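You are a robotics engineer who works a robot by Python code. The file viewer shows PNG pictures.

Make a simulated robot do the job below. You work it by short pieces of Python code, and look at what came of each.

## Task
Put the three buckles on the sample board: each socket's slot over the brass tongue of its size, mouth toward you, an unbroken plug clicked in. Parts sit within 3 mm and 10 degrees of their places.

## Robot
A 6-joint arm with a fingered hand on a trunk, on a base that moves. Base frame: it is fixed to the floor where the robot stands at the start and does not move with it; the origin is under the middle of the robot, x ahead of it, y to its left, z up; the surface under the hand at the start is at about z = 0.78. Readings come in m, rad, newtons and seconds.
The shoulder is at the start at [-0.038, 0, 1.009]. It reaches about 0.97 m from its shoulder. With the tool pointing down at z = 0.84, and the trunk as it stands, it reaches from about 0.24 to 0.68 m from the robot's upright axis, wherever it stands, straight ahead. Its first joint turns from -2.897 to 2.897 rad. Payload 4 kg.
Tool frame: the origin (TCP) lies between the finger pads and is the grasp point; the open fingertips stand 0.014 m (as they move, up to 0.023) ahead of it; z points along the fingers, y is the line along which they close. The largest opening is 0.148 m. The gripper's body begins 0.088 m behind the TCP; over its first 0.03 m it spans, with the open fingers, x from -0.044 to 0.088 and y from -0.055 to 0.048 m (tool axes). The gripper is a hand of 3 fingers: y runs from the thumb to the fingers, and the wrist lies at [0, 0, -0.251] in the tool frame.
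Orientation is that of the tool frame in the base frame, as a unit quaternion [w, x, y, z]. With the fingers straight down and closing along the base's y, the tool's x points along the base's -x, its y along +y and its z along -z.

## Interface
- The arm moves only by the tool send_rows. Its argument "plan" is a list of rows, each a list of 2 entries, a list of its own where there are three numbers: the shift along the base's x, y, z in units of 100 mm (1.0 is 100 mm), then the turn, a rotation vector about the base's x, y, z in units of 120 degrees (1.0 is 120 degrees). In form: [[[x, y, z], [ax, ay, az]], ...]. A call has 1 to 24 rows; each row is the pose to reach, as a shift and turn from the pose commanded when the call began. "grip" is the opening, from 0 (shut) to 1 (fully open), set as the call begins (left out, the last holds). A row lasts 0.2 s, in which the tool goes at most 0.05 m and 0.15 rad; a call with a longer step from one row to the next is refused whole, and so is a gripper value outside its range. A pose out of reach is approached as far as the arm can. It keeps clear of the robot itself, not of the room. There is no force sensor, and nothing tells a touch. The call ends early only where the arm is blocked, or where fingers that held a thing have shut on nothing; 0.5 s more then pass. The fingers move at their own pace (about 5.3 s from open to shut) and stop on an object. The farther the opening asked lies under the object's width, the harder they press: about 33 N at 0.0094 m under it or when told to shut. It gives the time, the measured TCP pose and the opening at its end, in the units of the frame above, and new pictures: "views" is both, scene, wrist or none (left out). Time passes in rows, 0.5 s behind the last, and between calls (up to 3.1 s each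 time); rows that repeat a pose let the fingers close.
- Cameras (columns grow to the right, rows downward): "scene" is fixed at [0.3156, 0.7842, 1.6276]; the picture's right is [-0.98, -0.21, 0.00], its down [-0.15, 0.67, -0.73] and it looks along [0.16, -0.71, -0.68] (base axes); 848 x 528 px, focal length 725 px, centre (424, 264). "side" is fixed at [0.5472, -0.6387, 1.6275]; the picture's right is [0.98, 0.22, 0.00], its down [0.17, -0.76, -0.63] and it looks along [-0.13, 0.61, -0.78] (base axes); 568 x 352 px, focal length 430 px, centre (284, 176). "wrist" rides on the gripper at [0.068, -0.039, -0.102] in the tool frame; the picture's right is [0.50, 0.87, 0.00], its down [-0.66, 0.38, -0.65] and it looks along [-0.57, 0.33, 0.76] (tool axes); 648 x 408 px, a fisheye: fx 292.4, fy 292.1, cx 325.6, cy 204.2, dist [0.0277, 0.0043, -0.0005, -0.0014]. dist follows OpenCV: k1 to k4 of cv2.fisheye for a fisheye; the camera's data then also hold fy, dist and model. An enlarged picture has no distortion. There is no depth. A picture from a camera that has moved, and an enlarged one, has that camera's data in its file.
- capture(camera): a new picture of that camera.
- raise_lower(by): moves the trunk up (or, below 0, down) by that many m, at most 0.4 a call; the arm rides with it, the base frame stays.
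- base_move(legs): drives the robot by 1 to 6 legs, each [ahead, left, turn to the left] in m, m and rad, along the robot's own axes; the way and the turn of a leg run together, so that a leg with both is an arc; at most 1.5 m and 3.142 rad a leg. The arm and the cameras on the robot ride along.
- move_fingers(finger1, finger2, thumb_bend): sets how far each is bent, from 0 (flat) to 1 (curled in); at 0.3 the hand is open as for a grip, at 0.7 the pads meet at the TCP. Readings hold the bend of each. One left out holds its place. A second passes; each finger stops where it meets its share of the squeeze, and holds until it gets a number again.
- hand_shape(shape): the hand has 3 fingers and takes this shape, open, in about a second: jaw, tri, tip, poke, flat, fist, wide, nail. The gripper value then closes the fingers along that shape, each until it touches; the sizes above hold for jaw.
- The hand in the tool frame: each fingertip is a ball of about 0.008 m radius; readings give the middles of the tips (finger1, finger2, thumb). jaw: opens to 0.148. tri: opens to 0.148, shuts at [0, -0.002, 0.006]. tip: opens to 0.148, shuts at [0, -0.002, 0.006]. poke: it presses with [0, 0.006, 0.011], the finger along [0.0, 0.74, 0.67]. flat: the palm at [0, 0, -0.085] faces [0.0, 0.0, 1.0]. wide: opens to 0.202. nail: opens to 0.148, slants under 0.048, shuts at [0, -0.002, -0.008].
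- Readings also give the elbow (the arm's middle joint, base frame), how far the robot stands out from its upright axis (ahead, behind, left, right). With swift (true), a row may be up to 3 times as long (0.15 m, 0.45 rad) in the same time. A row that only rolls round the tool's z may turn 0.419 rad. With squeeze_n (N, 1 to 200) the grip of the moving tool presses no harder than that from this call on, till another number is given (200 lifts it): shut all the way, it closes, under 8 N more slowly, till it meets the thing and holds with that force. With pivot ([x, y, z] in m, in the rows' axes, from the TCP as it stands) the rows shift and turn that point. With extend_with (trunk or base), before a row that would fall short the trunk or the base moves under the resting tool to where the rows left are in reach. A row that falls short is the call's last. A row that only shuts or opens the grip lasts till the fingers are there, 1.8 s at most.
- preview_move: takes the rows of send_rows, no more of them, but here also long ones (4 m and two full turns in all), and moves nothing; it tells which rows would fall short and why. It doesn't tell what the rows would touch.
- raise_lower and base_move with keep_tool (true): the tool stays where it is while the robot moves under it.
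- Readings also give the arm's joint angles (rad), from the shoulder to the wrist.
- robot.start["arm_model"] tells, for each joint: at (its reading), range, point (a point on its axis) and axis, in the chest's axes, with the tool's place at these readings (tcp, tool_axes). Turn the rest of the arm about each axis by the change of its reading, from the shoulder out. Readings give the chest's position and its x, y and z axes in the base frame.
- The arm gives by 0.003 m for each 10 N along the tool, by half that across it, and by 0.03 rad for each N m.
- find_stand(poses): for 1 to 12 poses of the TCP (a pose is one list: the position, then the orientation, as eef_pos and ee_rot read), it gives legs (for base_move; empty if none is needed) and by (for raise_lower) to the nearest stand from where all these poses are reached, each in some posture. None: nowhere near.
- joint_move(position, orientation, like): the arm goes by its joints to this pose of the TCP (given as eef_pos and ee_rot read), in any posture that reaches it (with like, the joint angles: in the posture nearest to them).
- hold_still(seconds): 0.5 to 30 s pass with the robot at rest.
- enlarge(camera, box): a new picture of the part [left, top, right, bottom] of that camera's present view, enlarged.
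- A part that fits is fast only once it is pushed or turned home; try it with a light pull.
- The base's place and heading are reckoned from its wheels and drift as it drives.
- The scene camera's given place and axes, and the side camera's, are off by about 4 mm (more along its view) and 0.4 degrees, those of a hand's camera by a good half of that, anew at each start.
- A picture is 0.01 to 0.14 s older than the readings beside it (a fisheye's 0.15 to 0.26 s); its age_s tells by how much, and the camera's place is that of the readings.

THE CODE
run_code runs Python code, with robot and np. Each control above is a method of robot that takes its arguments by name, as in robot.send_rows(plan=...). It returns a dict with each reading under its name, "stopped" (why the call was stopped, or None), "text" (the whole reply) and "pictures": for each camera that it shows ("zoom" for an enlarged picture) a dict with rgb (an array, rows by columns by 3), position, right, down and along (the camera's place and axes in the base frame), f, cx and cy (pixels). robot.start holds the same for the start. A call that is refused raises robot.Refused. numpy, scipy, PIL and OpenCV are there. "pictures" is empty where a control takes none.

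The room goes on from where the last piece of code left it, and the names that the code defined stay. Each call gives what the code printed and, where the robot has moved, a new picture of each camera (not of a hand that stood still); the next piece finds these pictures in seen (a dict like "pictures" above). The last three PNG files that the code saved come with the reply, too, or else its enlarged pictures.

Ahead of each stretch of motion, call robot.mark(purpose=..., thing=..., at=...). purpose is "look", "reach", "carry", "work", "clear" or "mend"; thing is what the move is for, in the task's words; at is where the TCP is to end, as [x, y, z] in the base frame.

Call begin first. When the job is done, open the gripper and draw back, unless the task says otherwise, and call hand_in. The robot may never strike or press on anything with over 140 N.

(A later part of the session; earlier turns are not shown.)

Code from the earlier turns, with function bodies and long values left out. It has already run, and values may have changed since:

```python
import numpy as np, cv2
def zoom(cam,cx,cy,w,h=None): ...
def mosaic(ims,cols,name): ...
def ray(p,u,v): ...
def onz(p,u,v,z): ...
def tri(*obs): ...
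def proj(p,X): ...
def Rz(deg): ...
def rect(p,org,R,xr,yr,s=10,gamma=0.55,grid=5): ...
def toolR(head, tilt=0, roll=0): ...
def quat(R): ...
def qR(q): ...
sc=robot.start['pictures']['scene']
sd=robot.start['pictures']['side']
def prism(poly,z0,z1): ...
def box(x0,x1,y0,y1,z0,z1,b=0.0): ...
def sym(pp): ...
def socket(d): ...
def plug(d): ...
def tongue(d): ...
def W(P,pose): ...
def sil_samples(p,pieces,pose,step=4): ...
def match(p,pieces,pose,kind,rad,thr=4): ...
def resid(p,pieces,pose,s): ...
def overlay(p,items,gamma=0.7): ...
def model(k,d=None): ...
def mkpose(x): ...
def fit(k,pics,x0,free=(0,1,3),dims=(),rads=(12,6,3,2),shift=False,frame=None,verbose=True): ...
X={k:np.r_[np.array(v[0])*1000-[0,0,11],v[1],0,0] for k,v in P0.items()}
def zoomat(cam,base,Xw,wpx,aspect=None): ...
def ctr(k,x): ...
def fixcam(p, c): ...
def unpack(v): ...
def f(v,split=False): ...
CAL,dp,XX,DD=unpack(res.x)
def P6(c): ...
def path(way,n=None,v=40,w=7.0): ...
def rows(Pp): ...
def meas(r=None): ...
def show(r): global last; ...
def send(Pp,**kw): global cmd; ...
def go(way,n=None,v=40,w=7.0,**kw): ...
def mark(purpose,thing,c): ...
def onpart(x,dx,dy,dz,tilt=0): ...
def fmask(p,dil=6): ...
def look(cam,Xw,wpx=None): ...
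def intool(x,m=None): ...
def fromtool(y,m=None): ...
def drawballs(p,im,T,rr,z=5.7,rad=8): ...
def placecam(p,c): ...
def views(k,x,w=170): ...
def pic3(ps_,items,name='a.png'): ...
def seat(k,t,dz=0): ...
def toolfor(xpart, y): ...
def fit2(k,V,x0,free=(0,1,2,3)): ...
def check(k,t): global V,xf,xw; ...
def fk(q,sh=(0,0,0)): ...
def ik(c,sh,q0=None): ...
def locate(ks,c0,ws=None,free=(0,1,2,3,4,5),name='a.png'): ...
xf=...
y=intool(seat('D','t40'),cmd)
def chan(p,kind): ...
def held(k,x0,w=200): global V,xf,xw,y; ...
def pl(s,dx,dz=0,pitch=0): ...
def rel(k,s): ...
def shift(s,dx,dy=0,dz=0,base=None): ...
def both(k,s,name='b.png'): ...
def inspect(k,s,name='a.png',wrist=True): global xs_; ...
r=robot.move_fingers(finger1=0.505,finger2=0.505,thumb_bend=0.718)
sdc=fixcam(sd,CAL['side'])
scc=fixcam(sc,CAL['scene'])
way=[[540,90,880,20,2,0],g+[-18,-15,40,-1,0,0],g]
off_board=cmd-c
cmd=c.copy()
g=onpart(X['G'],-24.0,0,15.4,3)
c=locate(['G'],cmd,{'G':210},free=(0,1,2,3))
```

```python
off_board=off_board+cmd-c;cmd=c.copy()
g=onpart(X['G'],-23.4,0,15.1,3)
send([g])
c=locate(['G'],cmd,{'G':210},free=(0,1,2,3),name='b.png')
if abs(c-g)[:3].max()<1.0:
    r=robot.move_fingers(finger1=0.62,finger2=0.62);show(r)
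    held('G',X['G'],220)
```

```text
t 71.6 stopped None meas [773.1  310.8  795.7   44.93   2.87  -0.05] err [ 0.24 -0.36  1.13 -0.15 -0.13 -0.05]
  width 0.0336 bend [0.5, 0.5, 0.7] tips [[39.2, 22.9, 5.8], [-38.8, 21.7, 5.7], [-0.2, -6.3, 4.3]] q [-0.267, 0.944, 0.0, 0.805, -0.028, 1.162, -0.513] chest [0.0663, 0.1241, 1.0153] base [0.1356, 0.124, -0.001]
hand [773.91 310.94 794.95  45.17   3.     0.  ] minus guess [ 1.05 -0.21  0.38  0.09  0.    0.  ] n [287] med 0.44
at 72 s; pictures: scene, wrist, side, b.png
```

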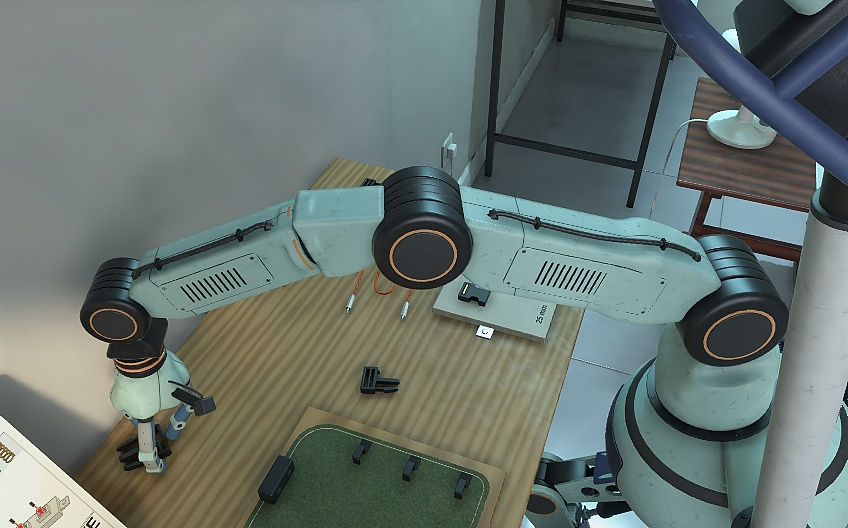

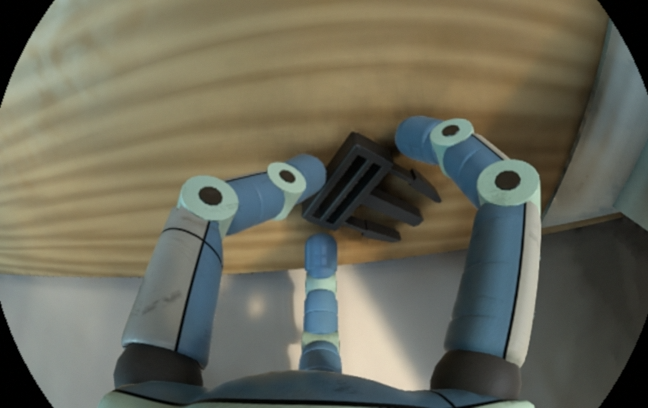

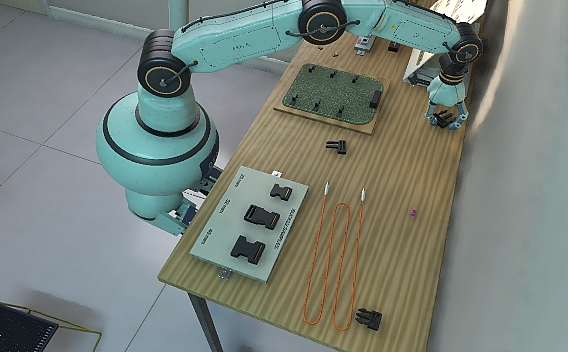

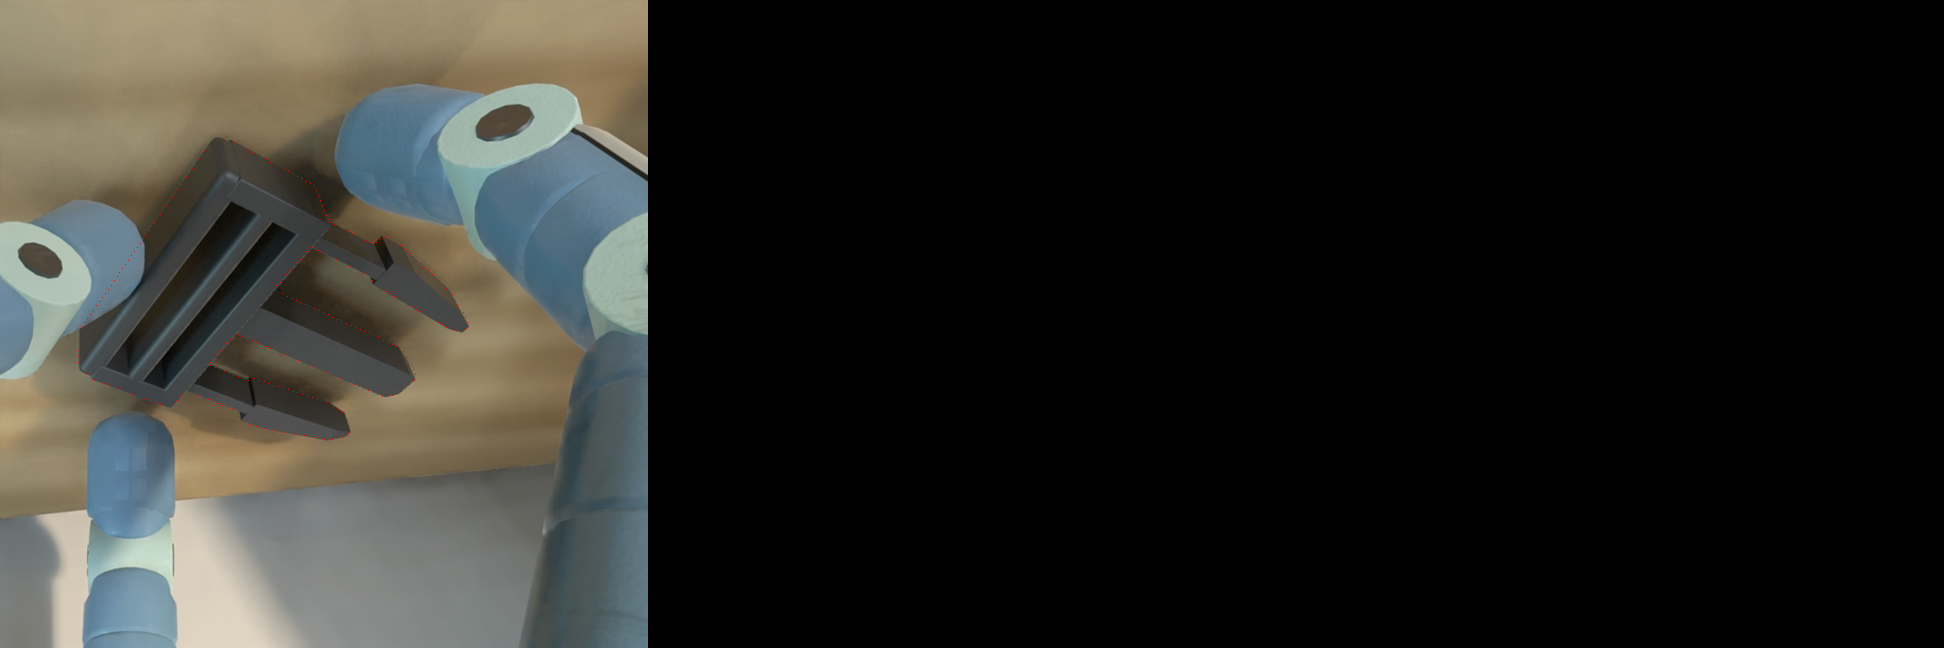

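```python
r=robot.move_fingers(finger1=0.62,finger2=0.62);show(r)
held('G',X['G'],220)
```

```text
t 72.9 stopped None meas [772.1  310.5  796.1   44.93   2.87  -0.05] err [-0.76 -0.66  1.53 -0.15 -0.13 -0.05]
  width 0.0219 bend [0.56, 0.55, 0.69] tips [[30.1, 14.9, 7.9], [-29.5, 14.8, 8.1], [0.3, -6.0, 4.0]] q [-0.267, 0.942, 0.0, 0.805, -0.026, 1.162, -0.513] chest [0.0662, 0.1241, 1.0153] base [0.1356, 0.124, -0.001]
G [788.41 326.29 779.63  45.24   2.14   0.22] {} n [311, 99] med 0.6 
G [787.01 325.92 779.56  45.57   0.84   0.45] {} n [224] med 0.28 
in tool: wrist [ 19.6315   0.4072 -16.0591   0.4637   3.8371   0.4755] fixed [ 20.8807  -0.327  -16.057    0.1496   5.1377   0.2278]
at 73 s; pictures: scene, wrist, side, a.png
```

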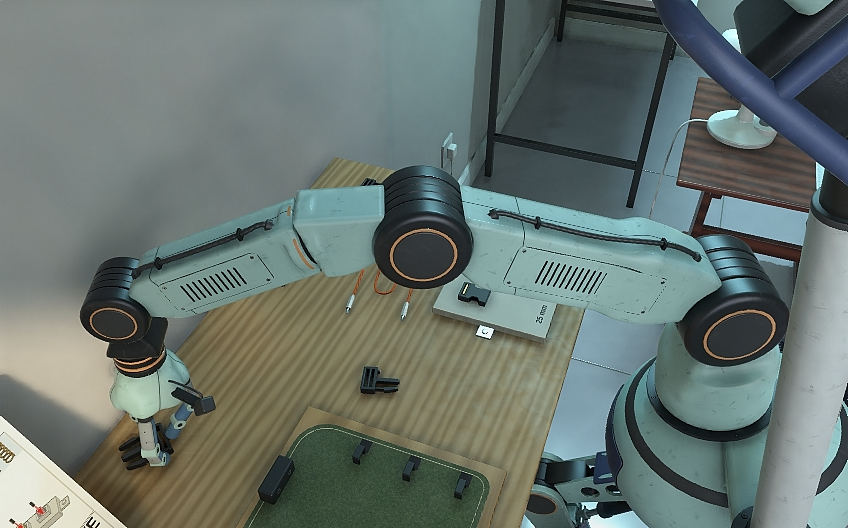

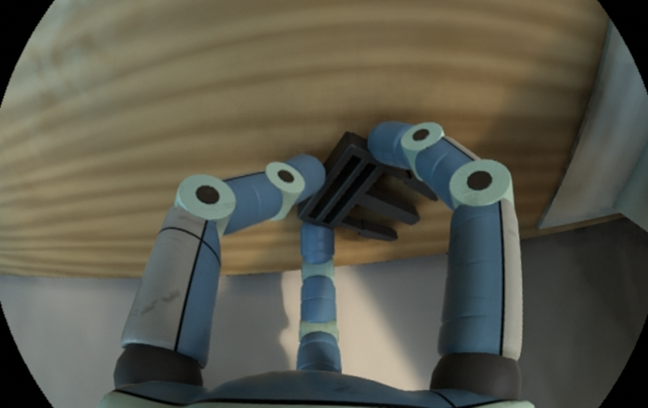

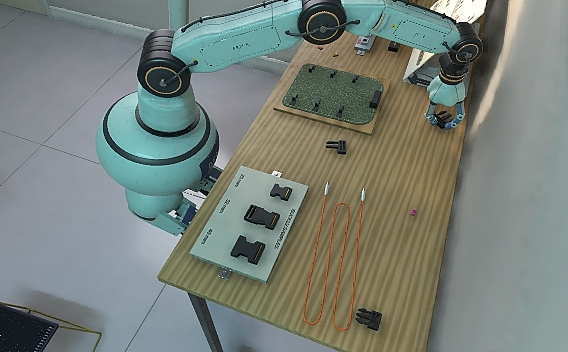

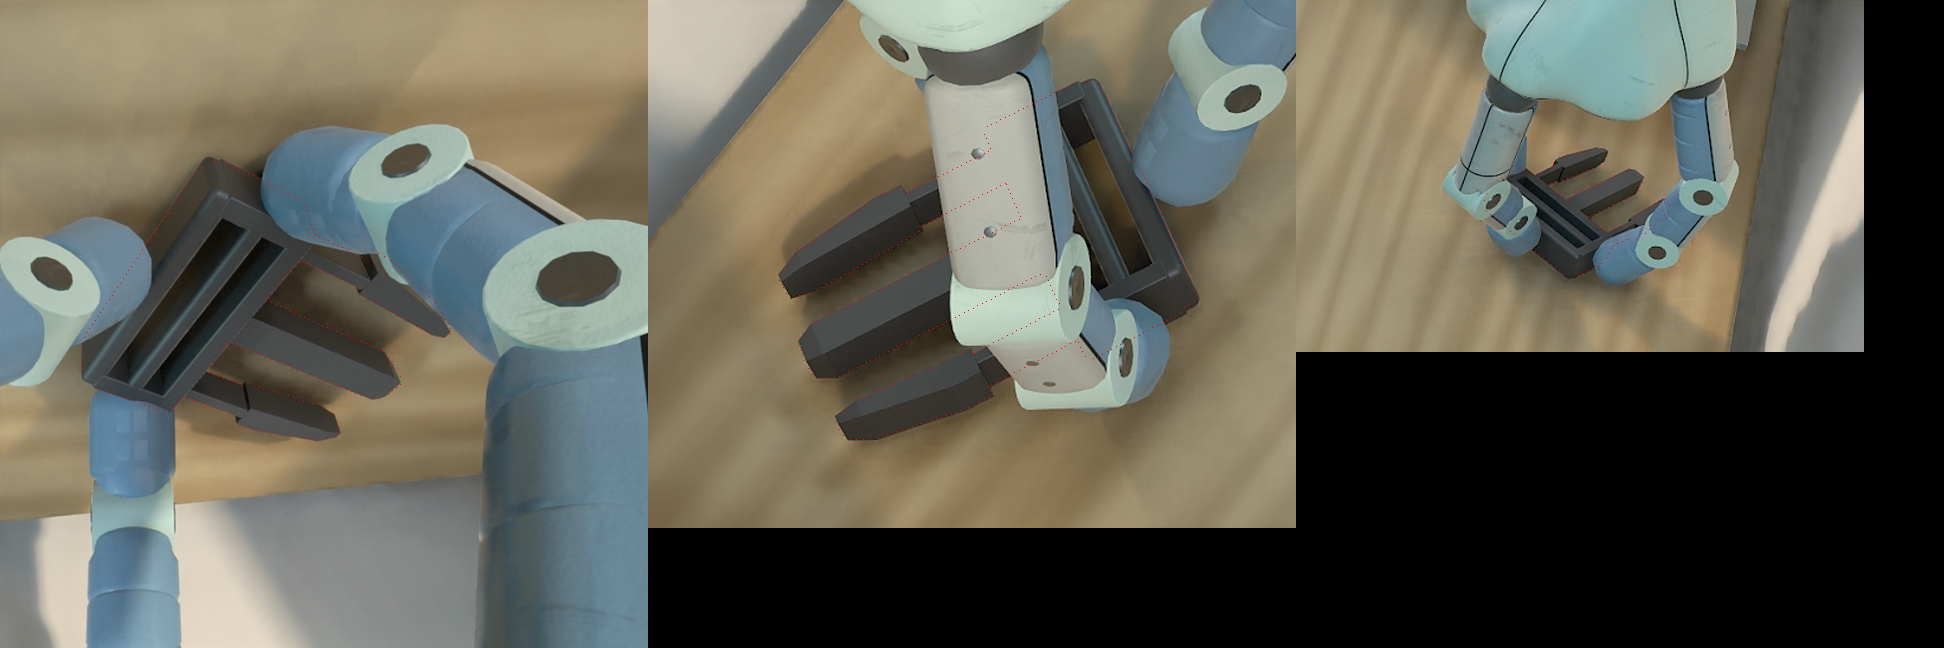

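```python
mark('carry','40 mm plug',onpart(X['D'],-67,0,20))
go([cmd+[0,0,25,0,0,0],cmd+[-6,-8,45,-1,0,0]],5)
held('G',fromtool(y,cmd),220)
```

```text
t 74.4 stopped None meas [765.9  302.6  840.1   44.46   2.87  -0.04] err [-0.96 -0.56  0.53  0.38 -0.13 -0.04]
  width 0.0219 bend [0.56, 0.55, 0.69] tips [[30.1, 14.9, 7.9], [-29.5, 14.8, 8.1], [0.3, -6.0, 4.0]] q [-0.262, 0.855, 0.0, 0.852, -0.026, 1.203, -0.511] chest [0.0663, 0.1241, 1.0153] base [0.1356, 0.124, -0.001]
G [781.41 318.34 823.24  44.64   4.94   0.25] {} n [314, 92] med 0.52 
G [780.55 317.45 824.45  44.5    4.58   0.85] {} n [223] med 0.26 
in tool: wrist [ 18.9659   0.7408 -16.1392   0.3796   7.5783   0.8721] fixed [ 20.1288   0.7816 -17.4146   0.5447   7.9434   0.2798]
at 74 s; pictures: scene, wrist, side, a.png
```

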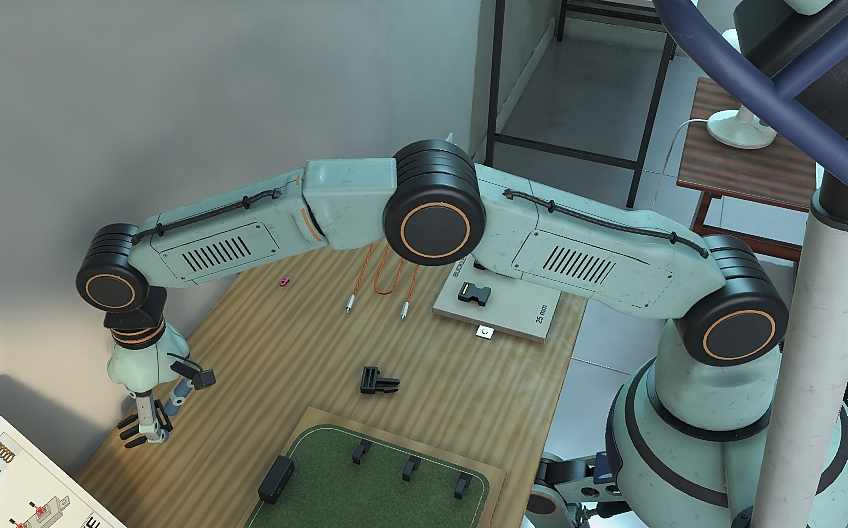

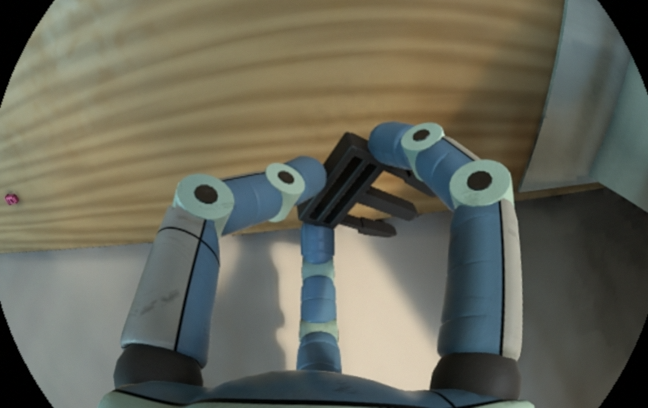

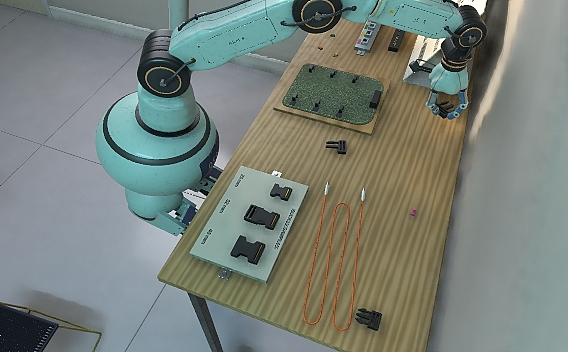

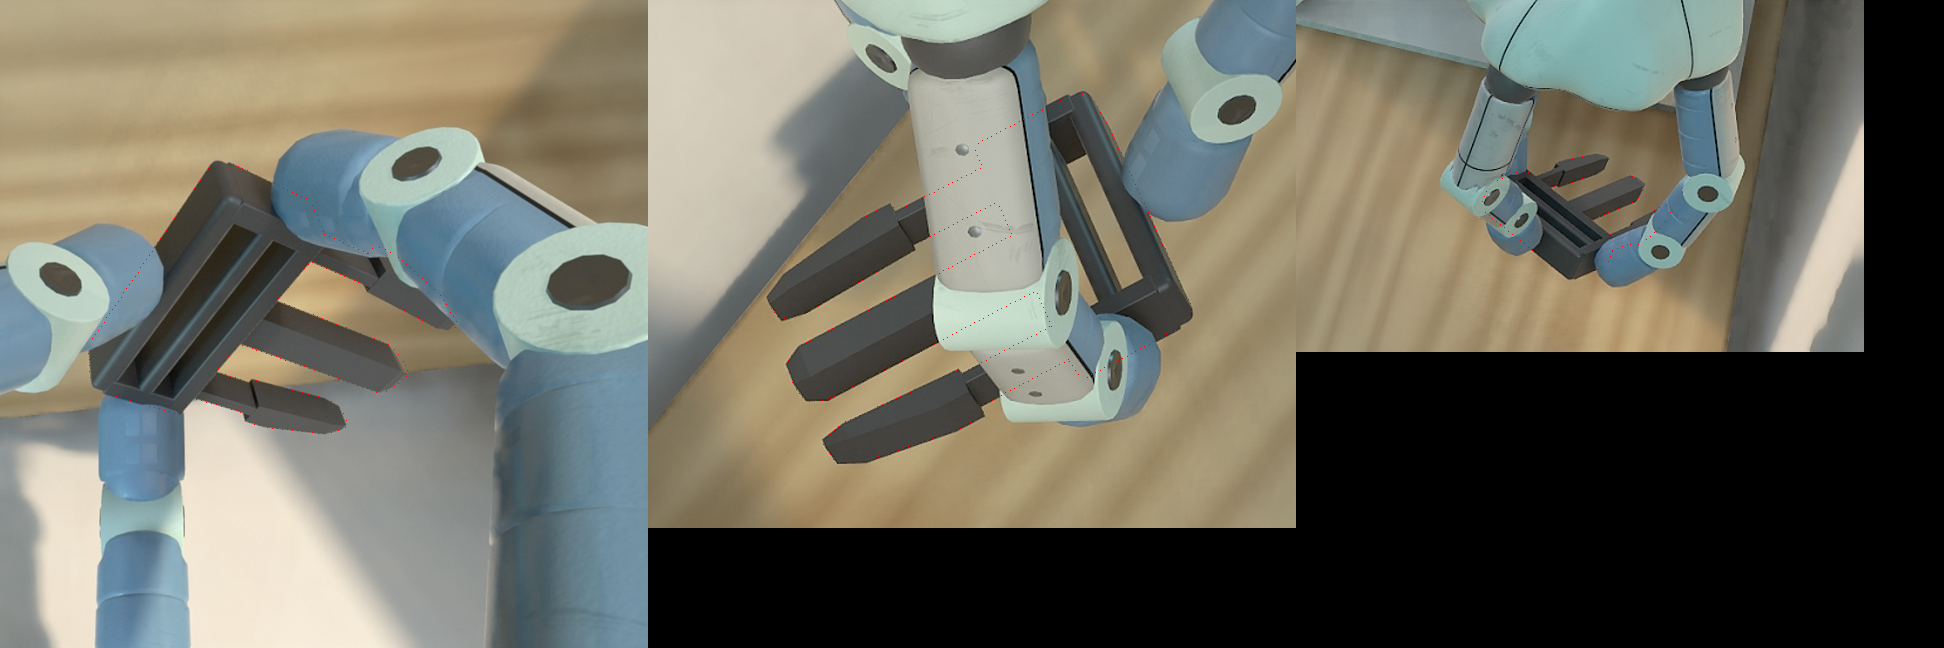

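```python
print(off_board)
cmd=cmd+off_board*[1,1,1,0,0,0]
y[5]=0.4
g=toolfor(pl('D',-46,7),y);print(g)
mark('carry','40 mm plug',g)
way=[cmd+[-50,-60,40,-6,0,0],[440,-90,885,5,6,0],g+[0,0,50,0,0,0],g]
Pp=path(way);print(len(Pp),robot.preview_move(plan=rows(Pp))['text'])
send(Pp)
MODE='board'
held('G',fromtool(y,cmd),220);rel('G','D')
```

```text
[-0.0682  0.2021  0.1419  0.3354  0.      0.    ]
[ 274.8594 -185.0255  813.8003   -9.5673    7.5808   -0.3495]
22 every row is in reach
fingertips at the last pose, as now bent (base frame): [[0.295, -0.159, 0.809], [0.285, -0.218, 0.809], [0.269, -0.185, 0.81]]
t 79.2 stopped None meas [ 275.3  -185.1   814.9    -9.18    7.32   -0.06] err [ 0.44 -0.07  1.1   0.39 -0.26  0.29]
  width 0.0219 bend [0.56, 0.55, 0.69] tips [[30.1, 14.9, 7.9], [-29.5, 14.8, 8.1], [0.3, -6.0, 4.0]] q [1.152, 0.223, 0.0, 2.367, 0.646, 0.482, -1.557] chest [0.0664, 0.1241, 1.0153] base [0.1356, 0.124, -0.001]
G [ 297.47 -189.24  798.49   -9.19    0.68   -0.27] {} n [100, 140] med 0.26 
G [ 295.64 -187.74  800.49   -8.89   -0.16    0.65] {} n [170] med 0.24 
in tool: wrist [ 19.0081   0.874  -15.9569   0.5832   7.4151   1.0831] fixed [ 20.7731  -0.2863 -18.209    0.4059   8.2622   0.1302]
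shoulder [-43.94  -1.05   5.19] tip [-2.72 -1.06  4.7 ] yaw,pitch,roll [-0.01  0.68 -0.27]
at 79 s; pictures: scene, wrist, side, a.png
```

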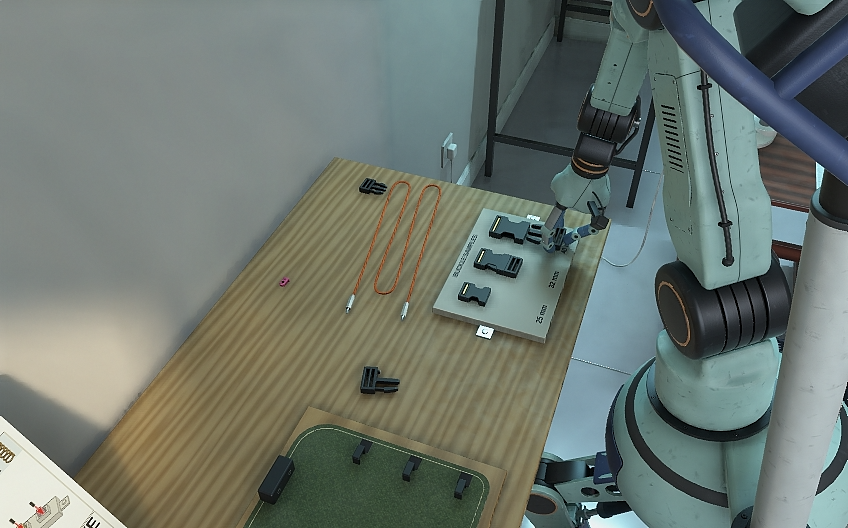

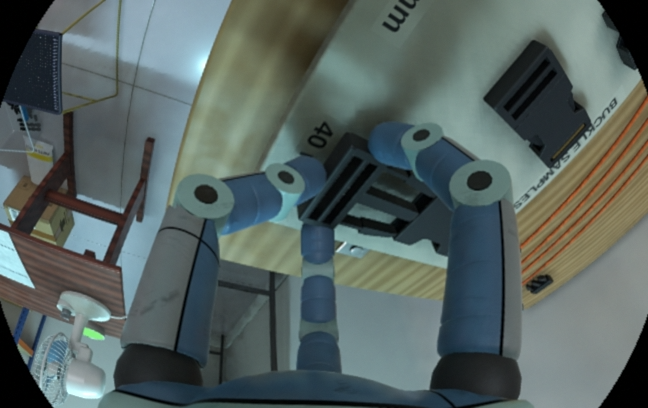

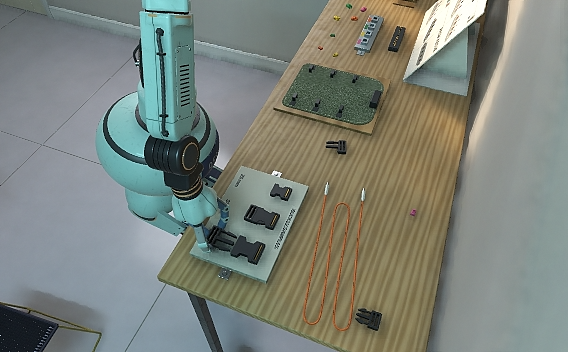

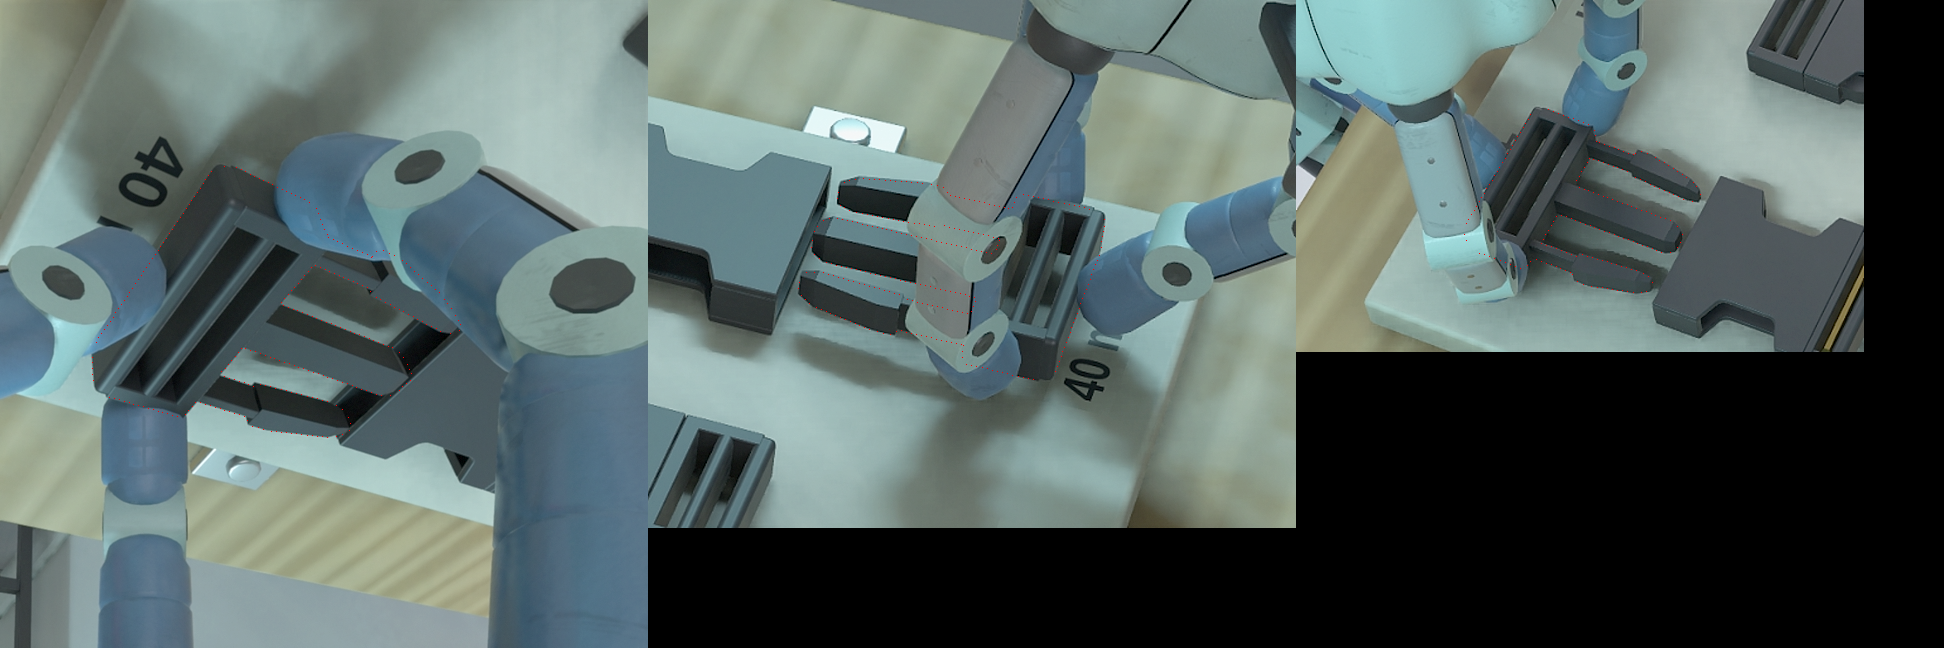

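```python
mark('work','40 mm plug',shift('D',45,0.9,-4.7))
send([shift('D',0.2,0.4,-1.8),shift('D',0.6,0.8,-3.8),shift('D',1.4,0.9,-4.7)])
held('G',xf+[1.5,0.7,-4.7,0,0,0],220);rel('G','D')
```

```text
t 80.0 stopped None meas [ 276.3  -184.8   810.5    -9.26    7.34   -0.22] err [-0.09 -0.44  1.4   0.31 -0.24  0.13]
  width 0.0219 bend [0.56, 0.55, 0.69] tips [[30.1, 14.9, 7.9], [-29.5, 14.8, 8.1], [0.3, -6.0, 4.0]] q [1.145, 0.232, 0.0, 2.372, 0.661, 0.468, -1.567] chest [0.0664, 0.124, 1.0153] base [0.1356, 0.124, -0.001]
G [ 298.08 -188.65  794.89   -9.18    0.67   -0.35] {} n [74, 134] med 0.29 
G [ 297.14 -187.03  795.83   -8.87   -0.09    0.57] {} n [117] med 0.22 
in tool: wrist [ 18.9799   0.9184 -15.9083   0.617    7.4829   1.0106] fixed [ 20.0389  -0.5188 -17.0056   0.4346   8.2479   0.0569]
shoulder [-43.43  -0.37   1.59] tip [-2.21 -0.37  1.11] yaw,pitch,roll [ 0.01  0.67 -0.35]
at 80 s; pictures: scene, wrist, side, a.png
```

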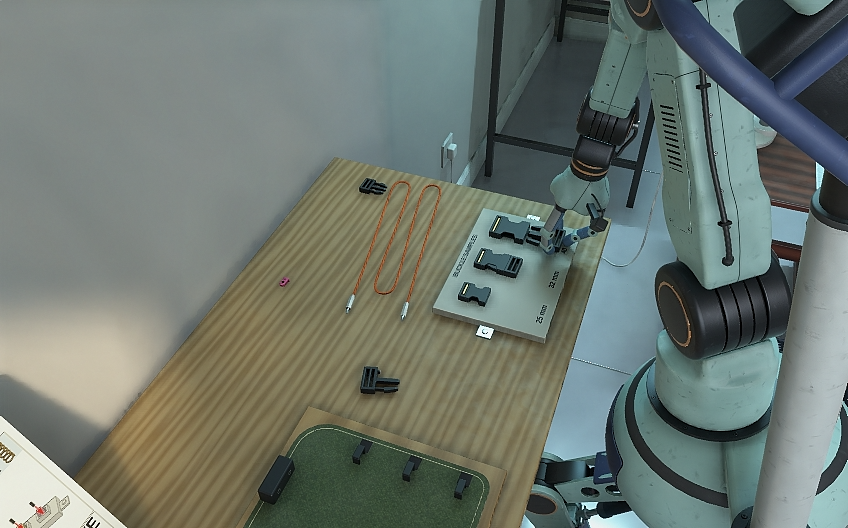

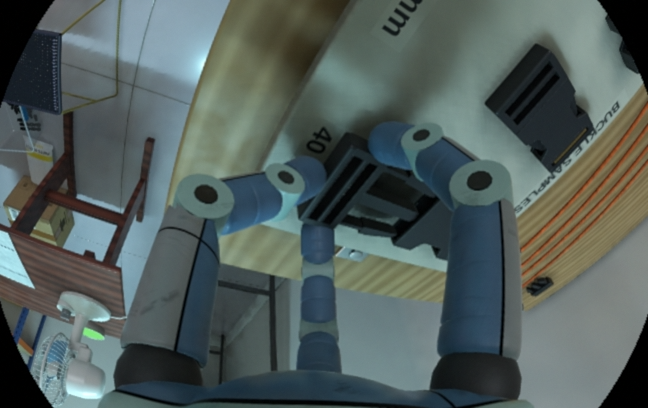

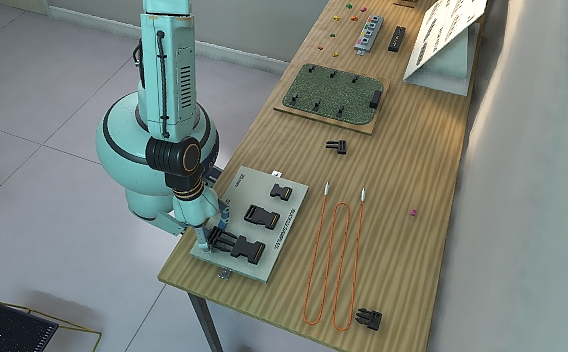

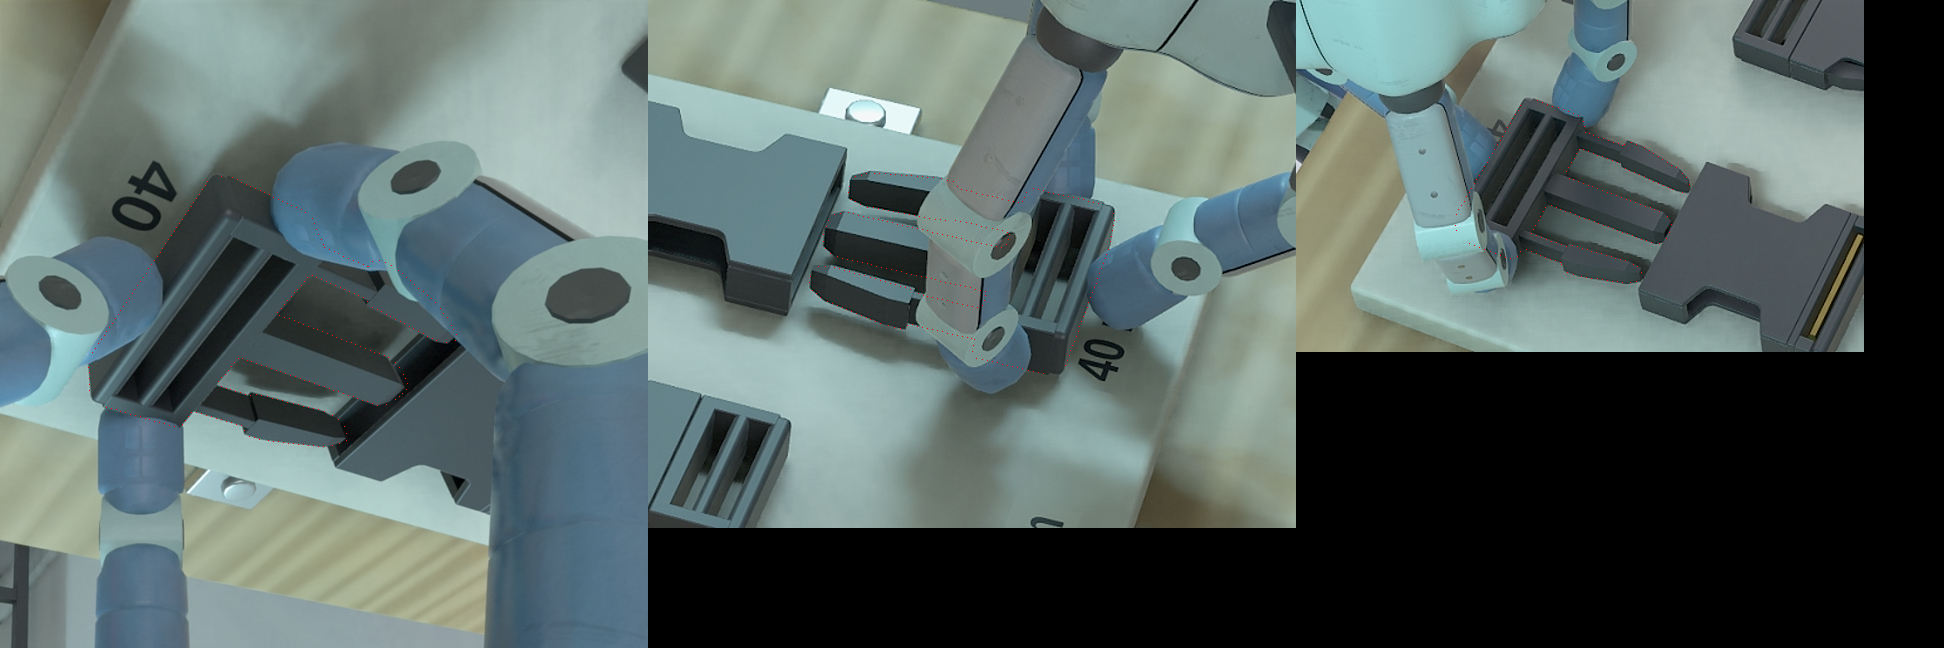

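```python
send([shift('D',0.8,0.2,-0.7)]+[shift('D',d,0.3,-0.8) for d in (2.5,5,8,11,14)])
held('G',xf+[13.8,-2,-0.8,0,0,0],220);rel('G','D')
```

```text
t 81.7 stopped None meas [ 289.8  -187.4   810.6    -9.26    7.34   -0.22] err [-0.45 -1.1   2.3   0.31 -0.24  0.13]
  width 0.0218 bend [0.56, 0.55, 0.7] tips [[30.1, 14.9, 7.9], [-29.7, 16.7, 7.5], [-0.3, -6.3, 6.2]] q [1.114, 0.243, 0.0, 2.344, 0.641, 0.471, -1.513] chest [0.0661, 0.1242, 1.0153] base [0.1356, 0.124, -0.001]
G [ 312.3  -191.64  795.5    -8.2    -1.39   -0.16] {} n [60, 103] med 0.36 
G [ 311.44 -189.07  795.12   -8.64   -3.2     0.3 ] {} n [95] med 0.19 
in tool: wrist [ 19.4273   0.8851 -15.8754   0.878    4.3739   0.7735] fixed [ 20.7426  -1.5034 -15.6826   1.3775   6.184    0.3688]
shoulder [-28.92  -1.05   2.2 ] tip [12.29 -0.34  3.2 ] yaw,pitch,roll [ 0.99 -1.39 -0.16]
at 82 s; pictures: scene, wrist, side, a.png
```

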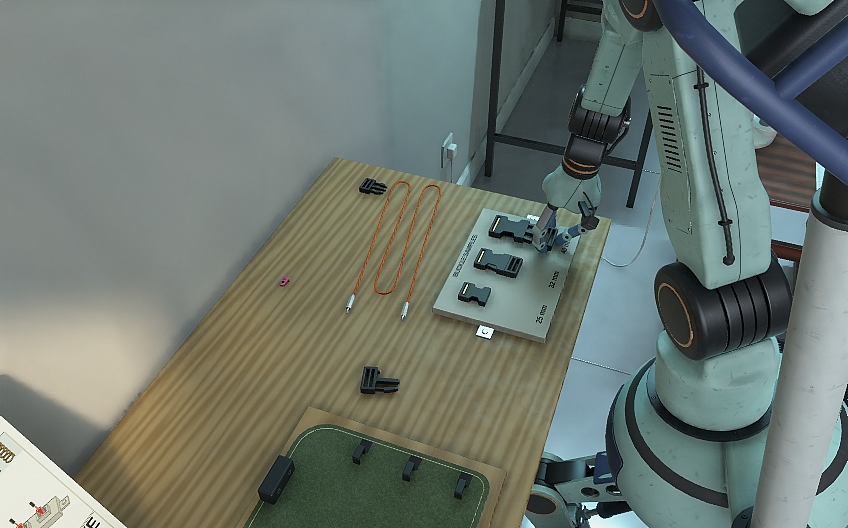

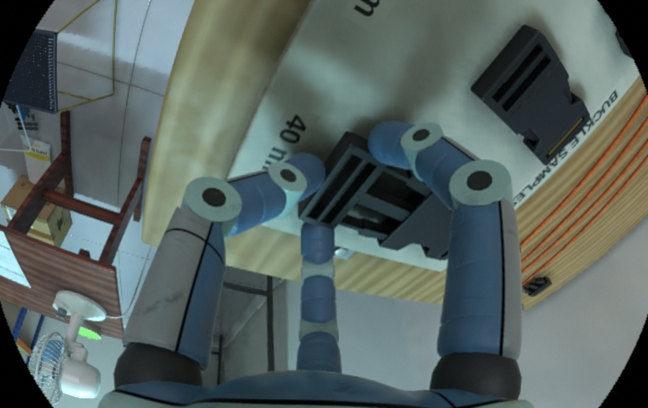

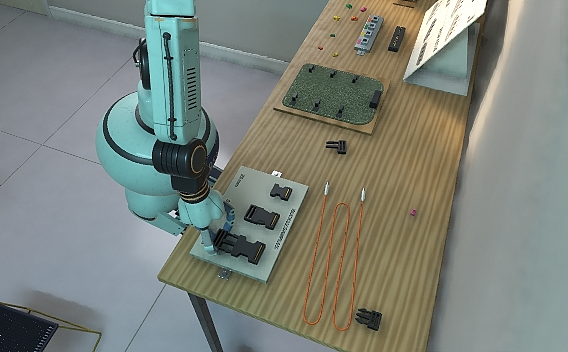

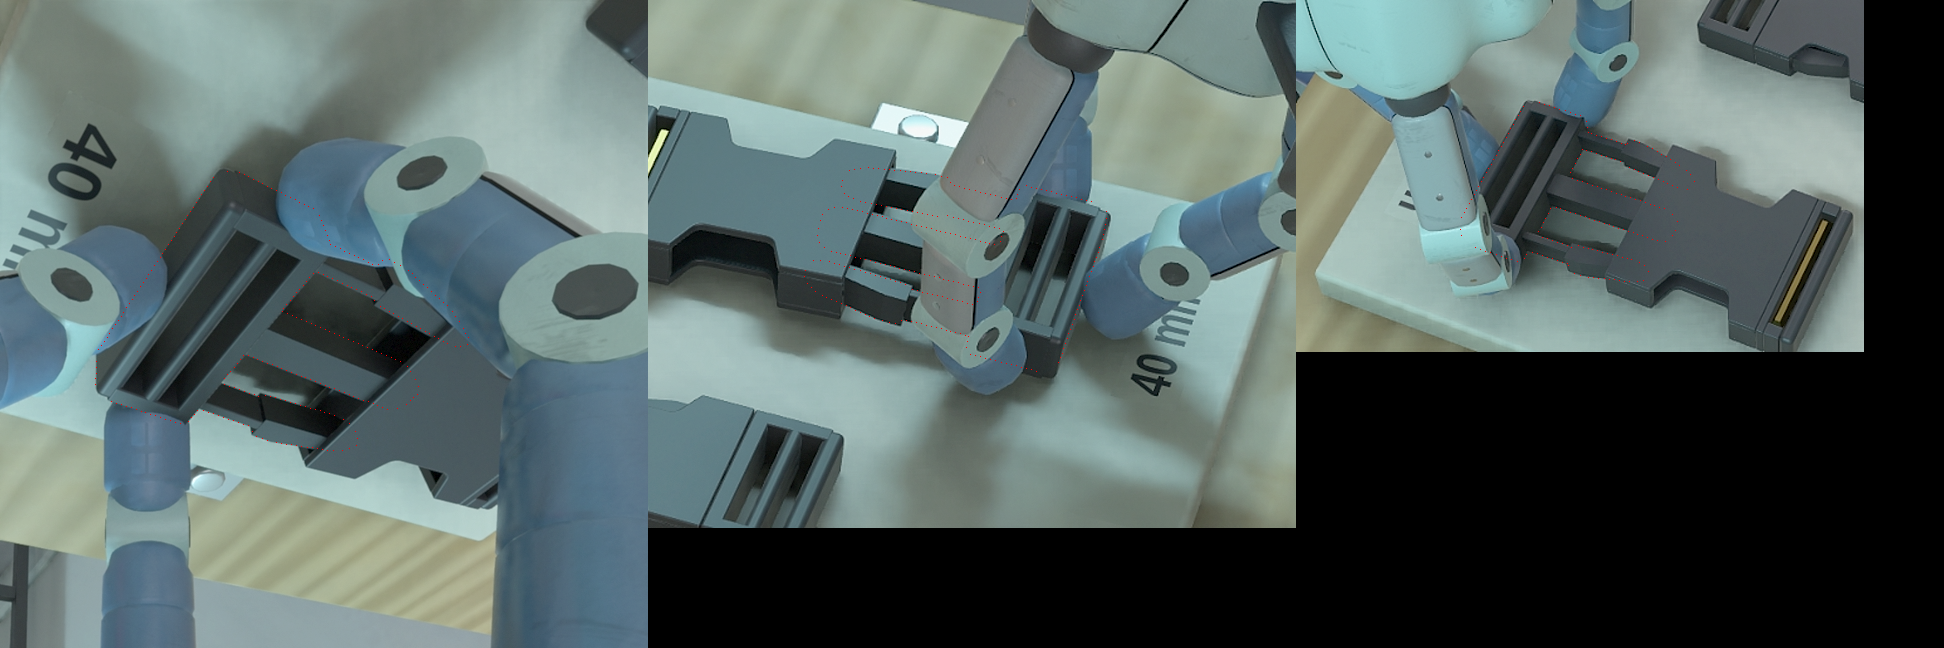

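```python
inspect('G','D',name='b.png');print(X['D'])
def turned(dt,piv=(19.4,0,-15.9),base=None):
    b=np.array(cmd if base is None else base,float);p=fromtool(np.r_[piv,0,0,0],b)[:3];n=b.copy();n[4]+=dt
    n[:3]+=p-fromtool(np.r_[piv,0,0,0],n)[:3];return n
Pp=[shift('D',d,0.8*s,0.7*s,turned(-3.8*s)) for d,s in ((0.5,0.35),(1.5,0.75),(3.5,1),(6.5,1),(9.5,1),(12.5,1),(15.5,1),(18,1))]
send(Pp)
held('G',xf+[17.8,-2.1,-0.5,0,3,0],220);rel('G','D');inspect('G','D',name='b.png')
```

```text
D [ 341.65 -195.86  796.62   -8.62    2.85    0.2 ] {} n [115, 173] med 0.47 
[ 341.0151 -195.213   793.3596   -9.1844    0.0332    0.6192]
t 83.6 stopped None meas [ 309.9  -189.2   811.8    -9.32    4.     -0.24] err [ 0.84 -0.66  1.42  0.24  0.22  0.11]
  width 0.0218 bend [0.56, 0.55, 0.71] tips [[30.1, 14.9, 7.9], [-29.7, 16.7, 7.5], [0.6, -5.9, 4.8]] q [1.037, 0.26, 0.0, 2.279, 0.461, 0.499, -1.271] chest [0.0664, 0.1241, 1.0153] base [0.1356, 0.124, -0.001]
G [ 331.05 -194.46  795.88   -7.33    3.57   -0.61] {} n [25, 57] med 0.32 
G [ 329.47 -191.02  796.29   -8.83    0.03    0.68] {} n [56] med 0.15 
in tool: wrist [ 19.5618   1.0349 -15.4075   0.6953   3.8105   1.0769] fixed [ 21.6624  -2.0865 -15.9785   2.2749   7.3351  -0.1075]
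shoulder [-9.96 -0.84  2.58] tip [31.16  0.46  0.01] yaw,pitch,roll [ 1.86  3.57 -0.61]
D [ 342.13 -195.56  793.54   -8.63    0.09    0.51] {} n [103, 149] med 0.27
at 84 s; pictures: scene, wrist, side, a.png, b.png
```

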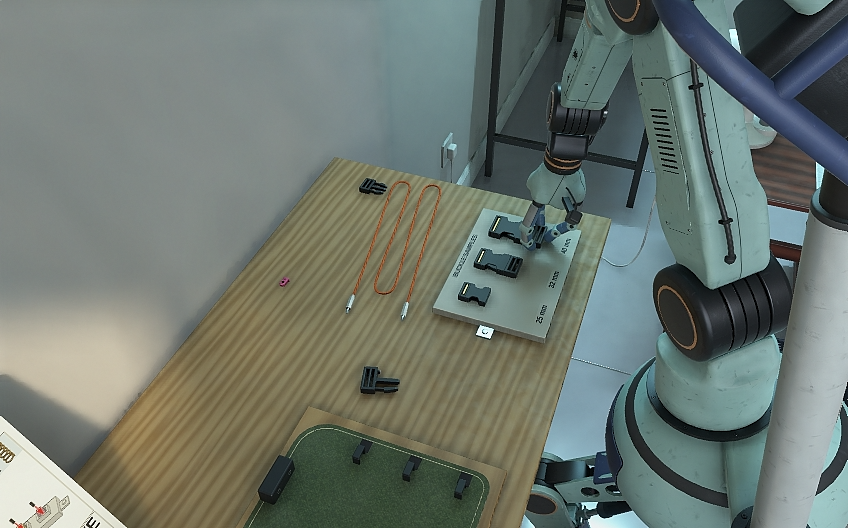

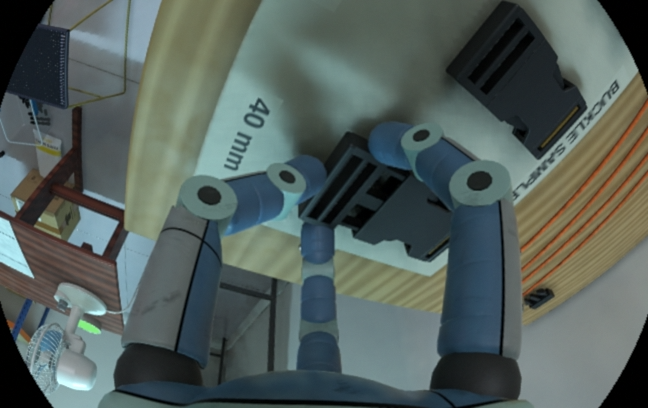

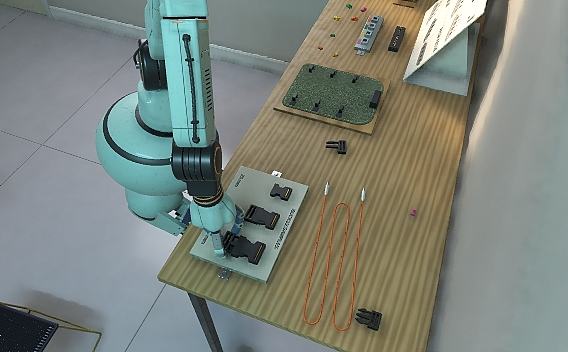

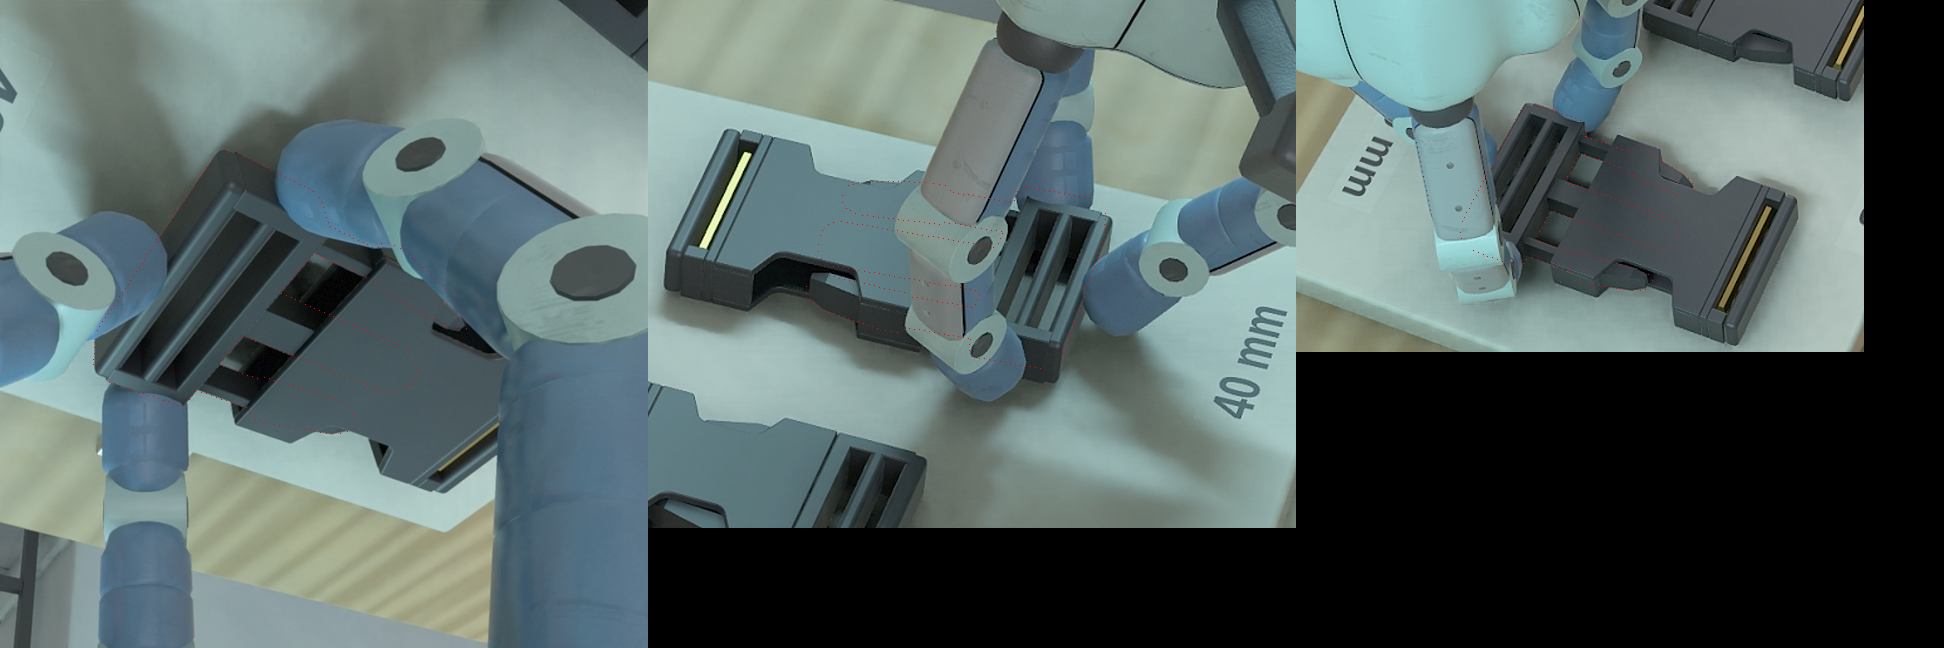

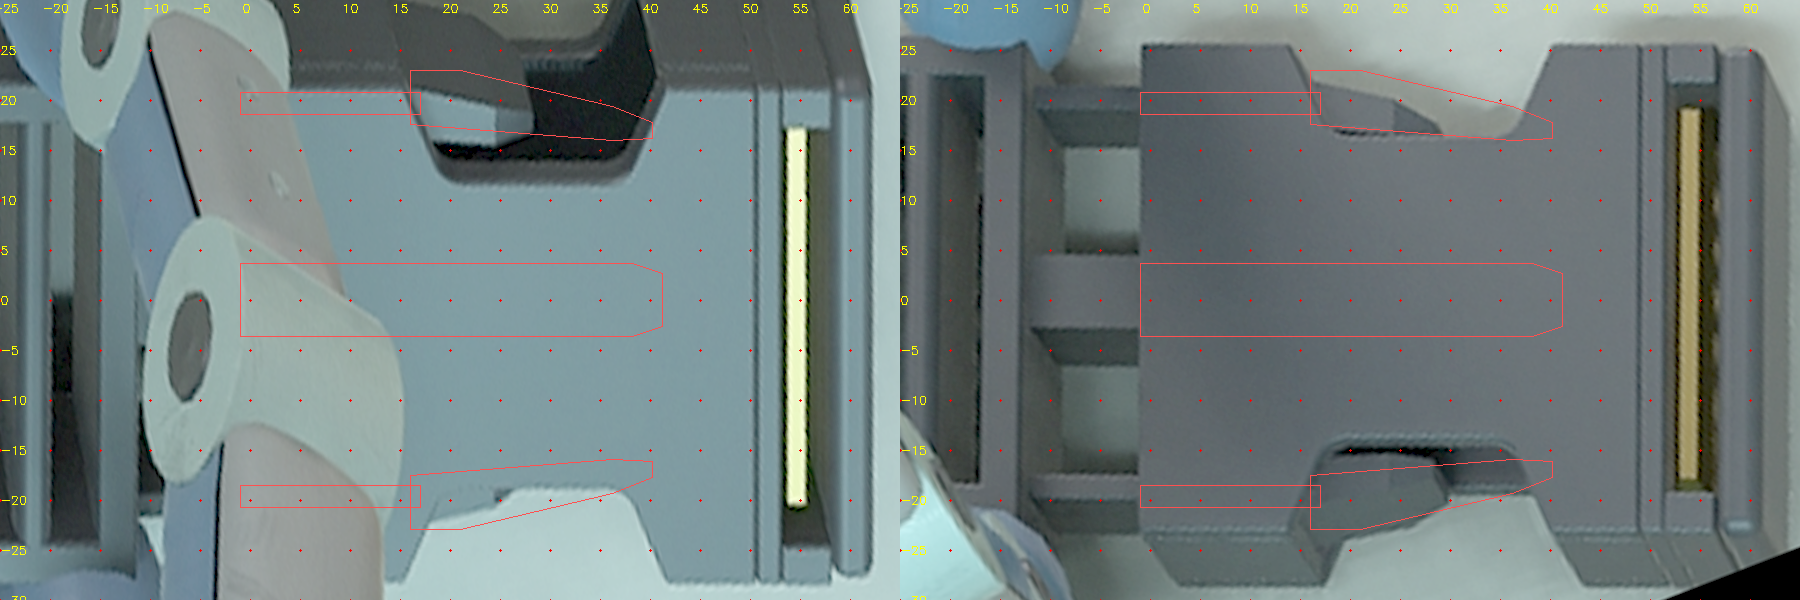

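```python
X['D']=xs_.copy()
mark('work','40 mm plug',shift('D',17.6))
send([shift('D',d,0,-0.3) for d in (2,5,8,11,13.5,15.7,17.6)])
inspect('G','D');both('G','D')
```

```text
t 85.4 stopped None meas [ 323.6  -191.3   810.7    -9.33    3.75   -0.18] err [-2.86 -0.12  0.62  0.24 -0.03  0.17]
  width 0.0216 bend [0.56, 0.56, 0.7] tips [[29.8, 12.7, 7.4], [-31.0, 13.4, 8.6], [0.5, -9.0, 6.0]] q [1.004, 0.274, 0.0, 2.244, 0.435, 0.513, -1.21] chest [0.0639, 0.1257, 1.0149] base [0.1355, 0.124, -0.001]
D [ 342.31 -195.06  793.75   -8.75    0.22    0.57] {} n [81, 104] med 0.25
at 85 s; pictures: scene, wrist, side, a.png, b.png
```

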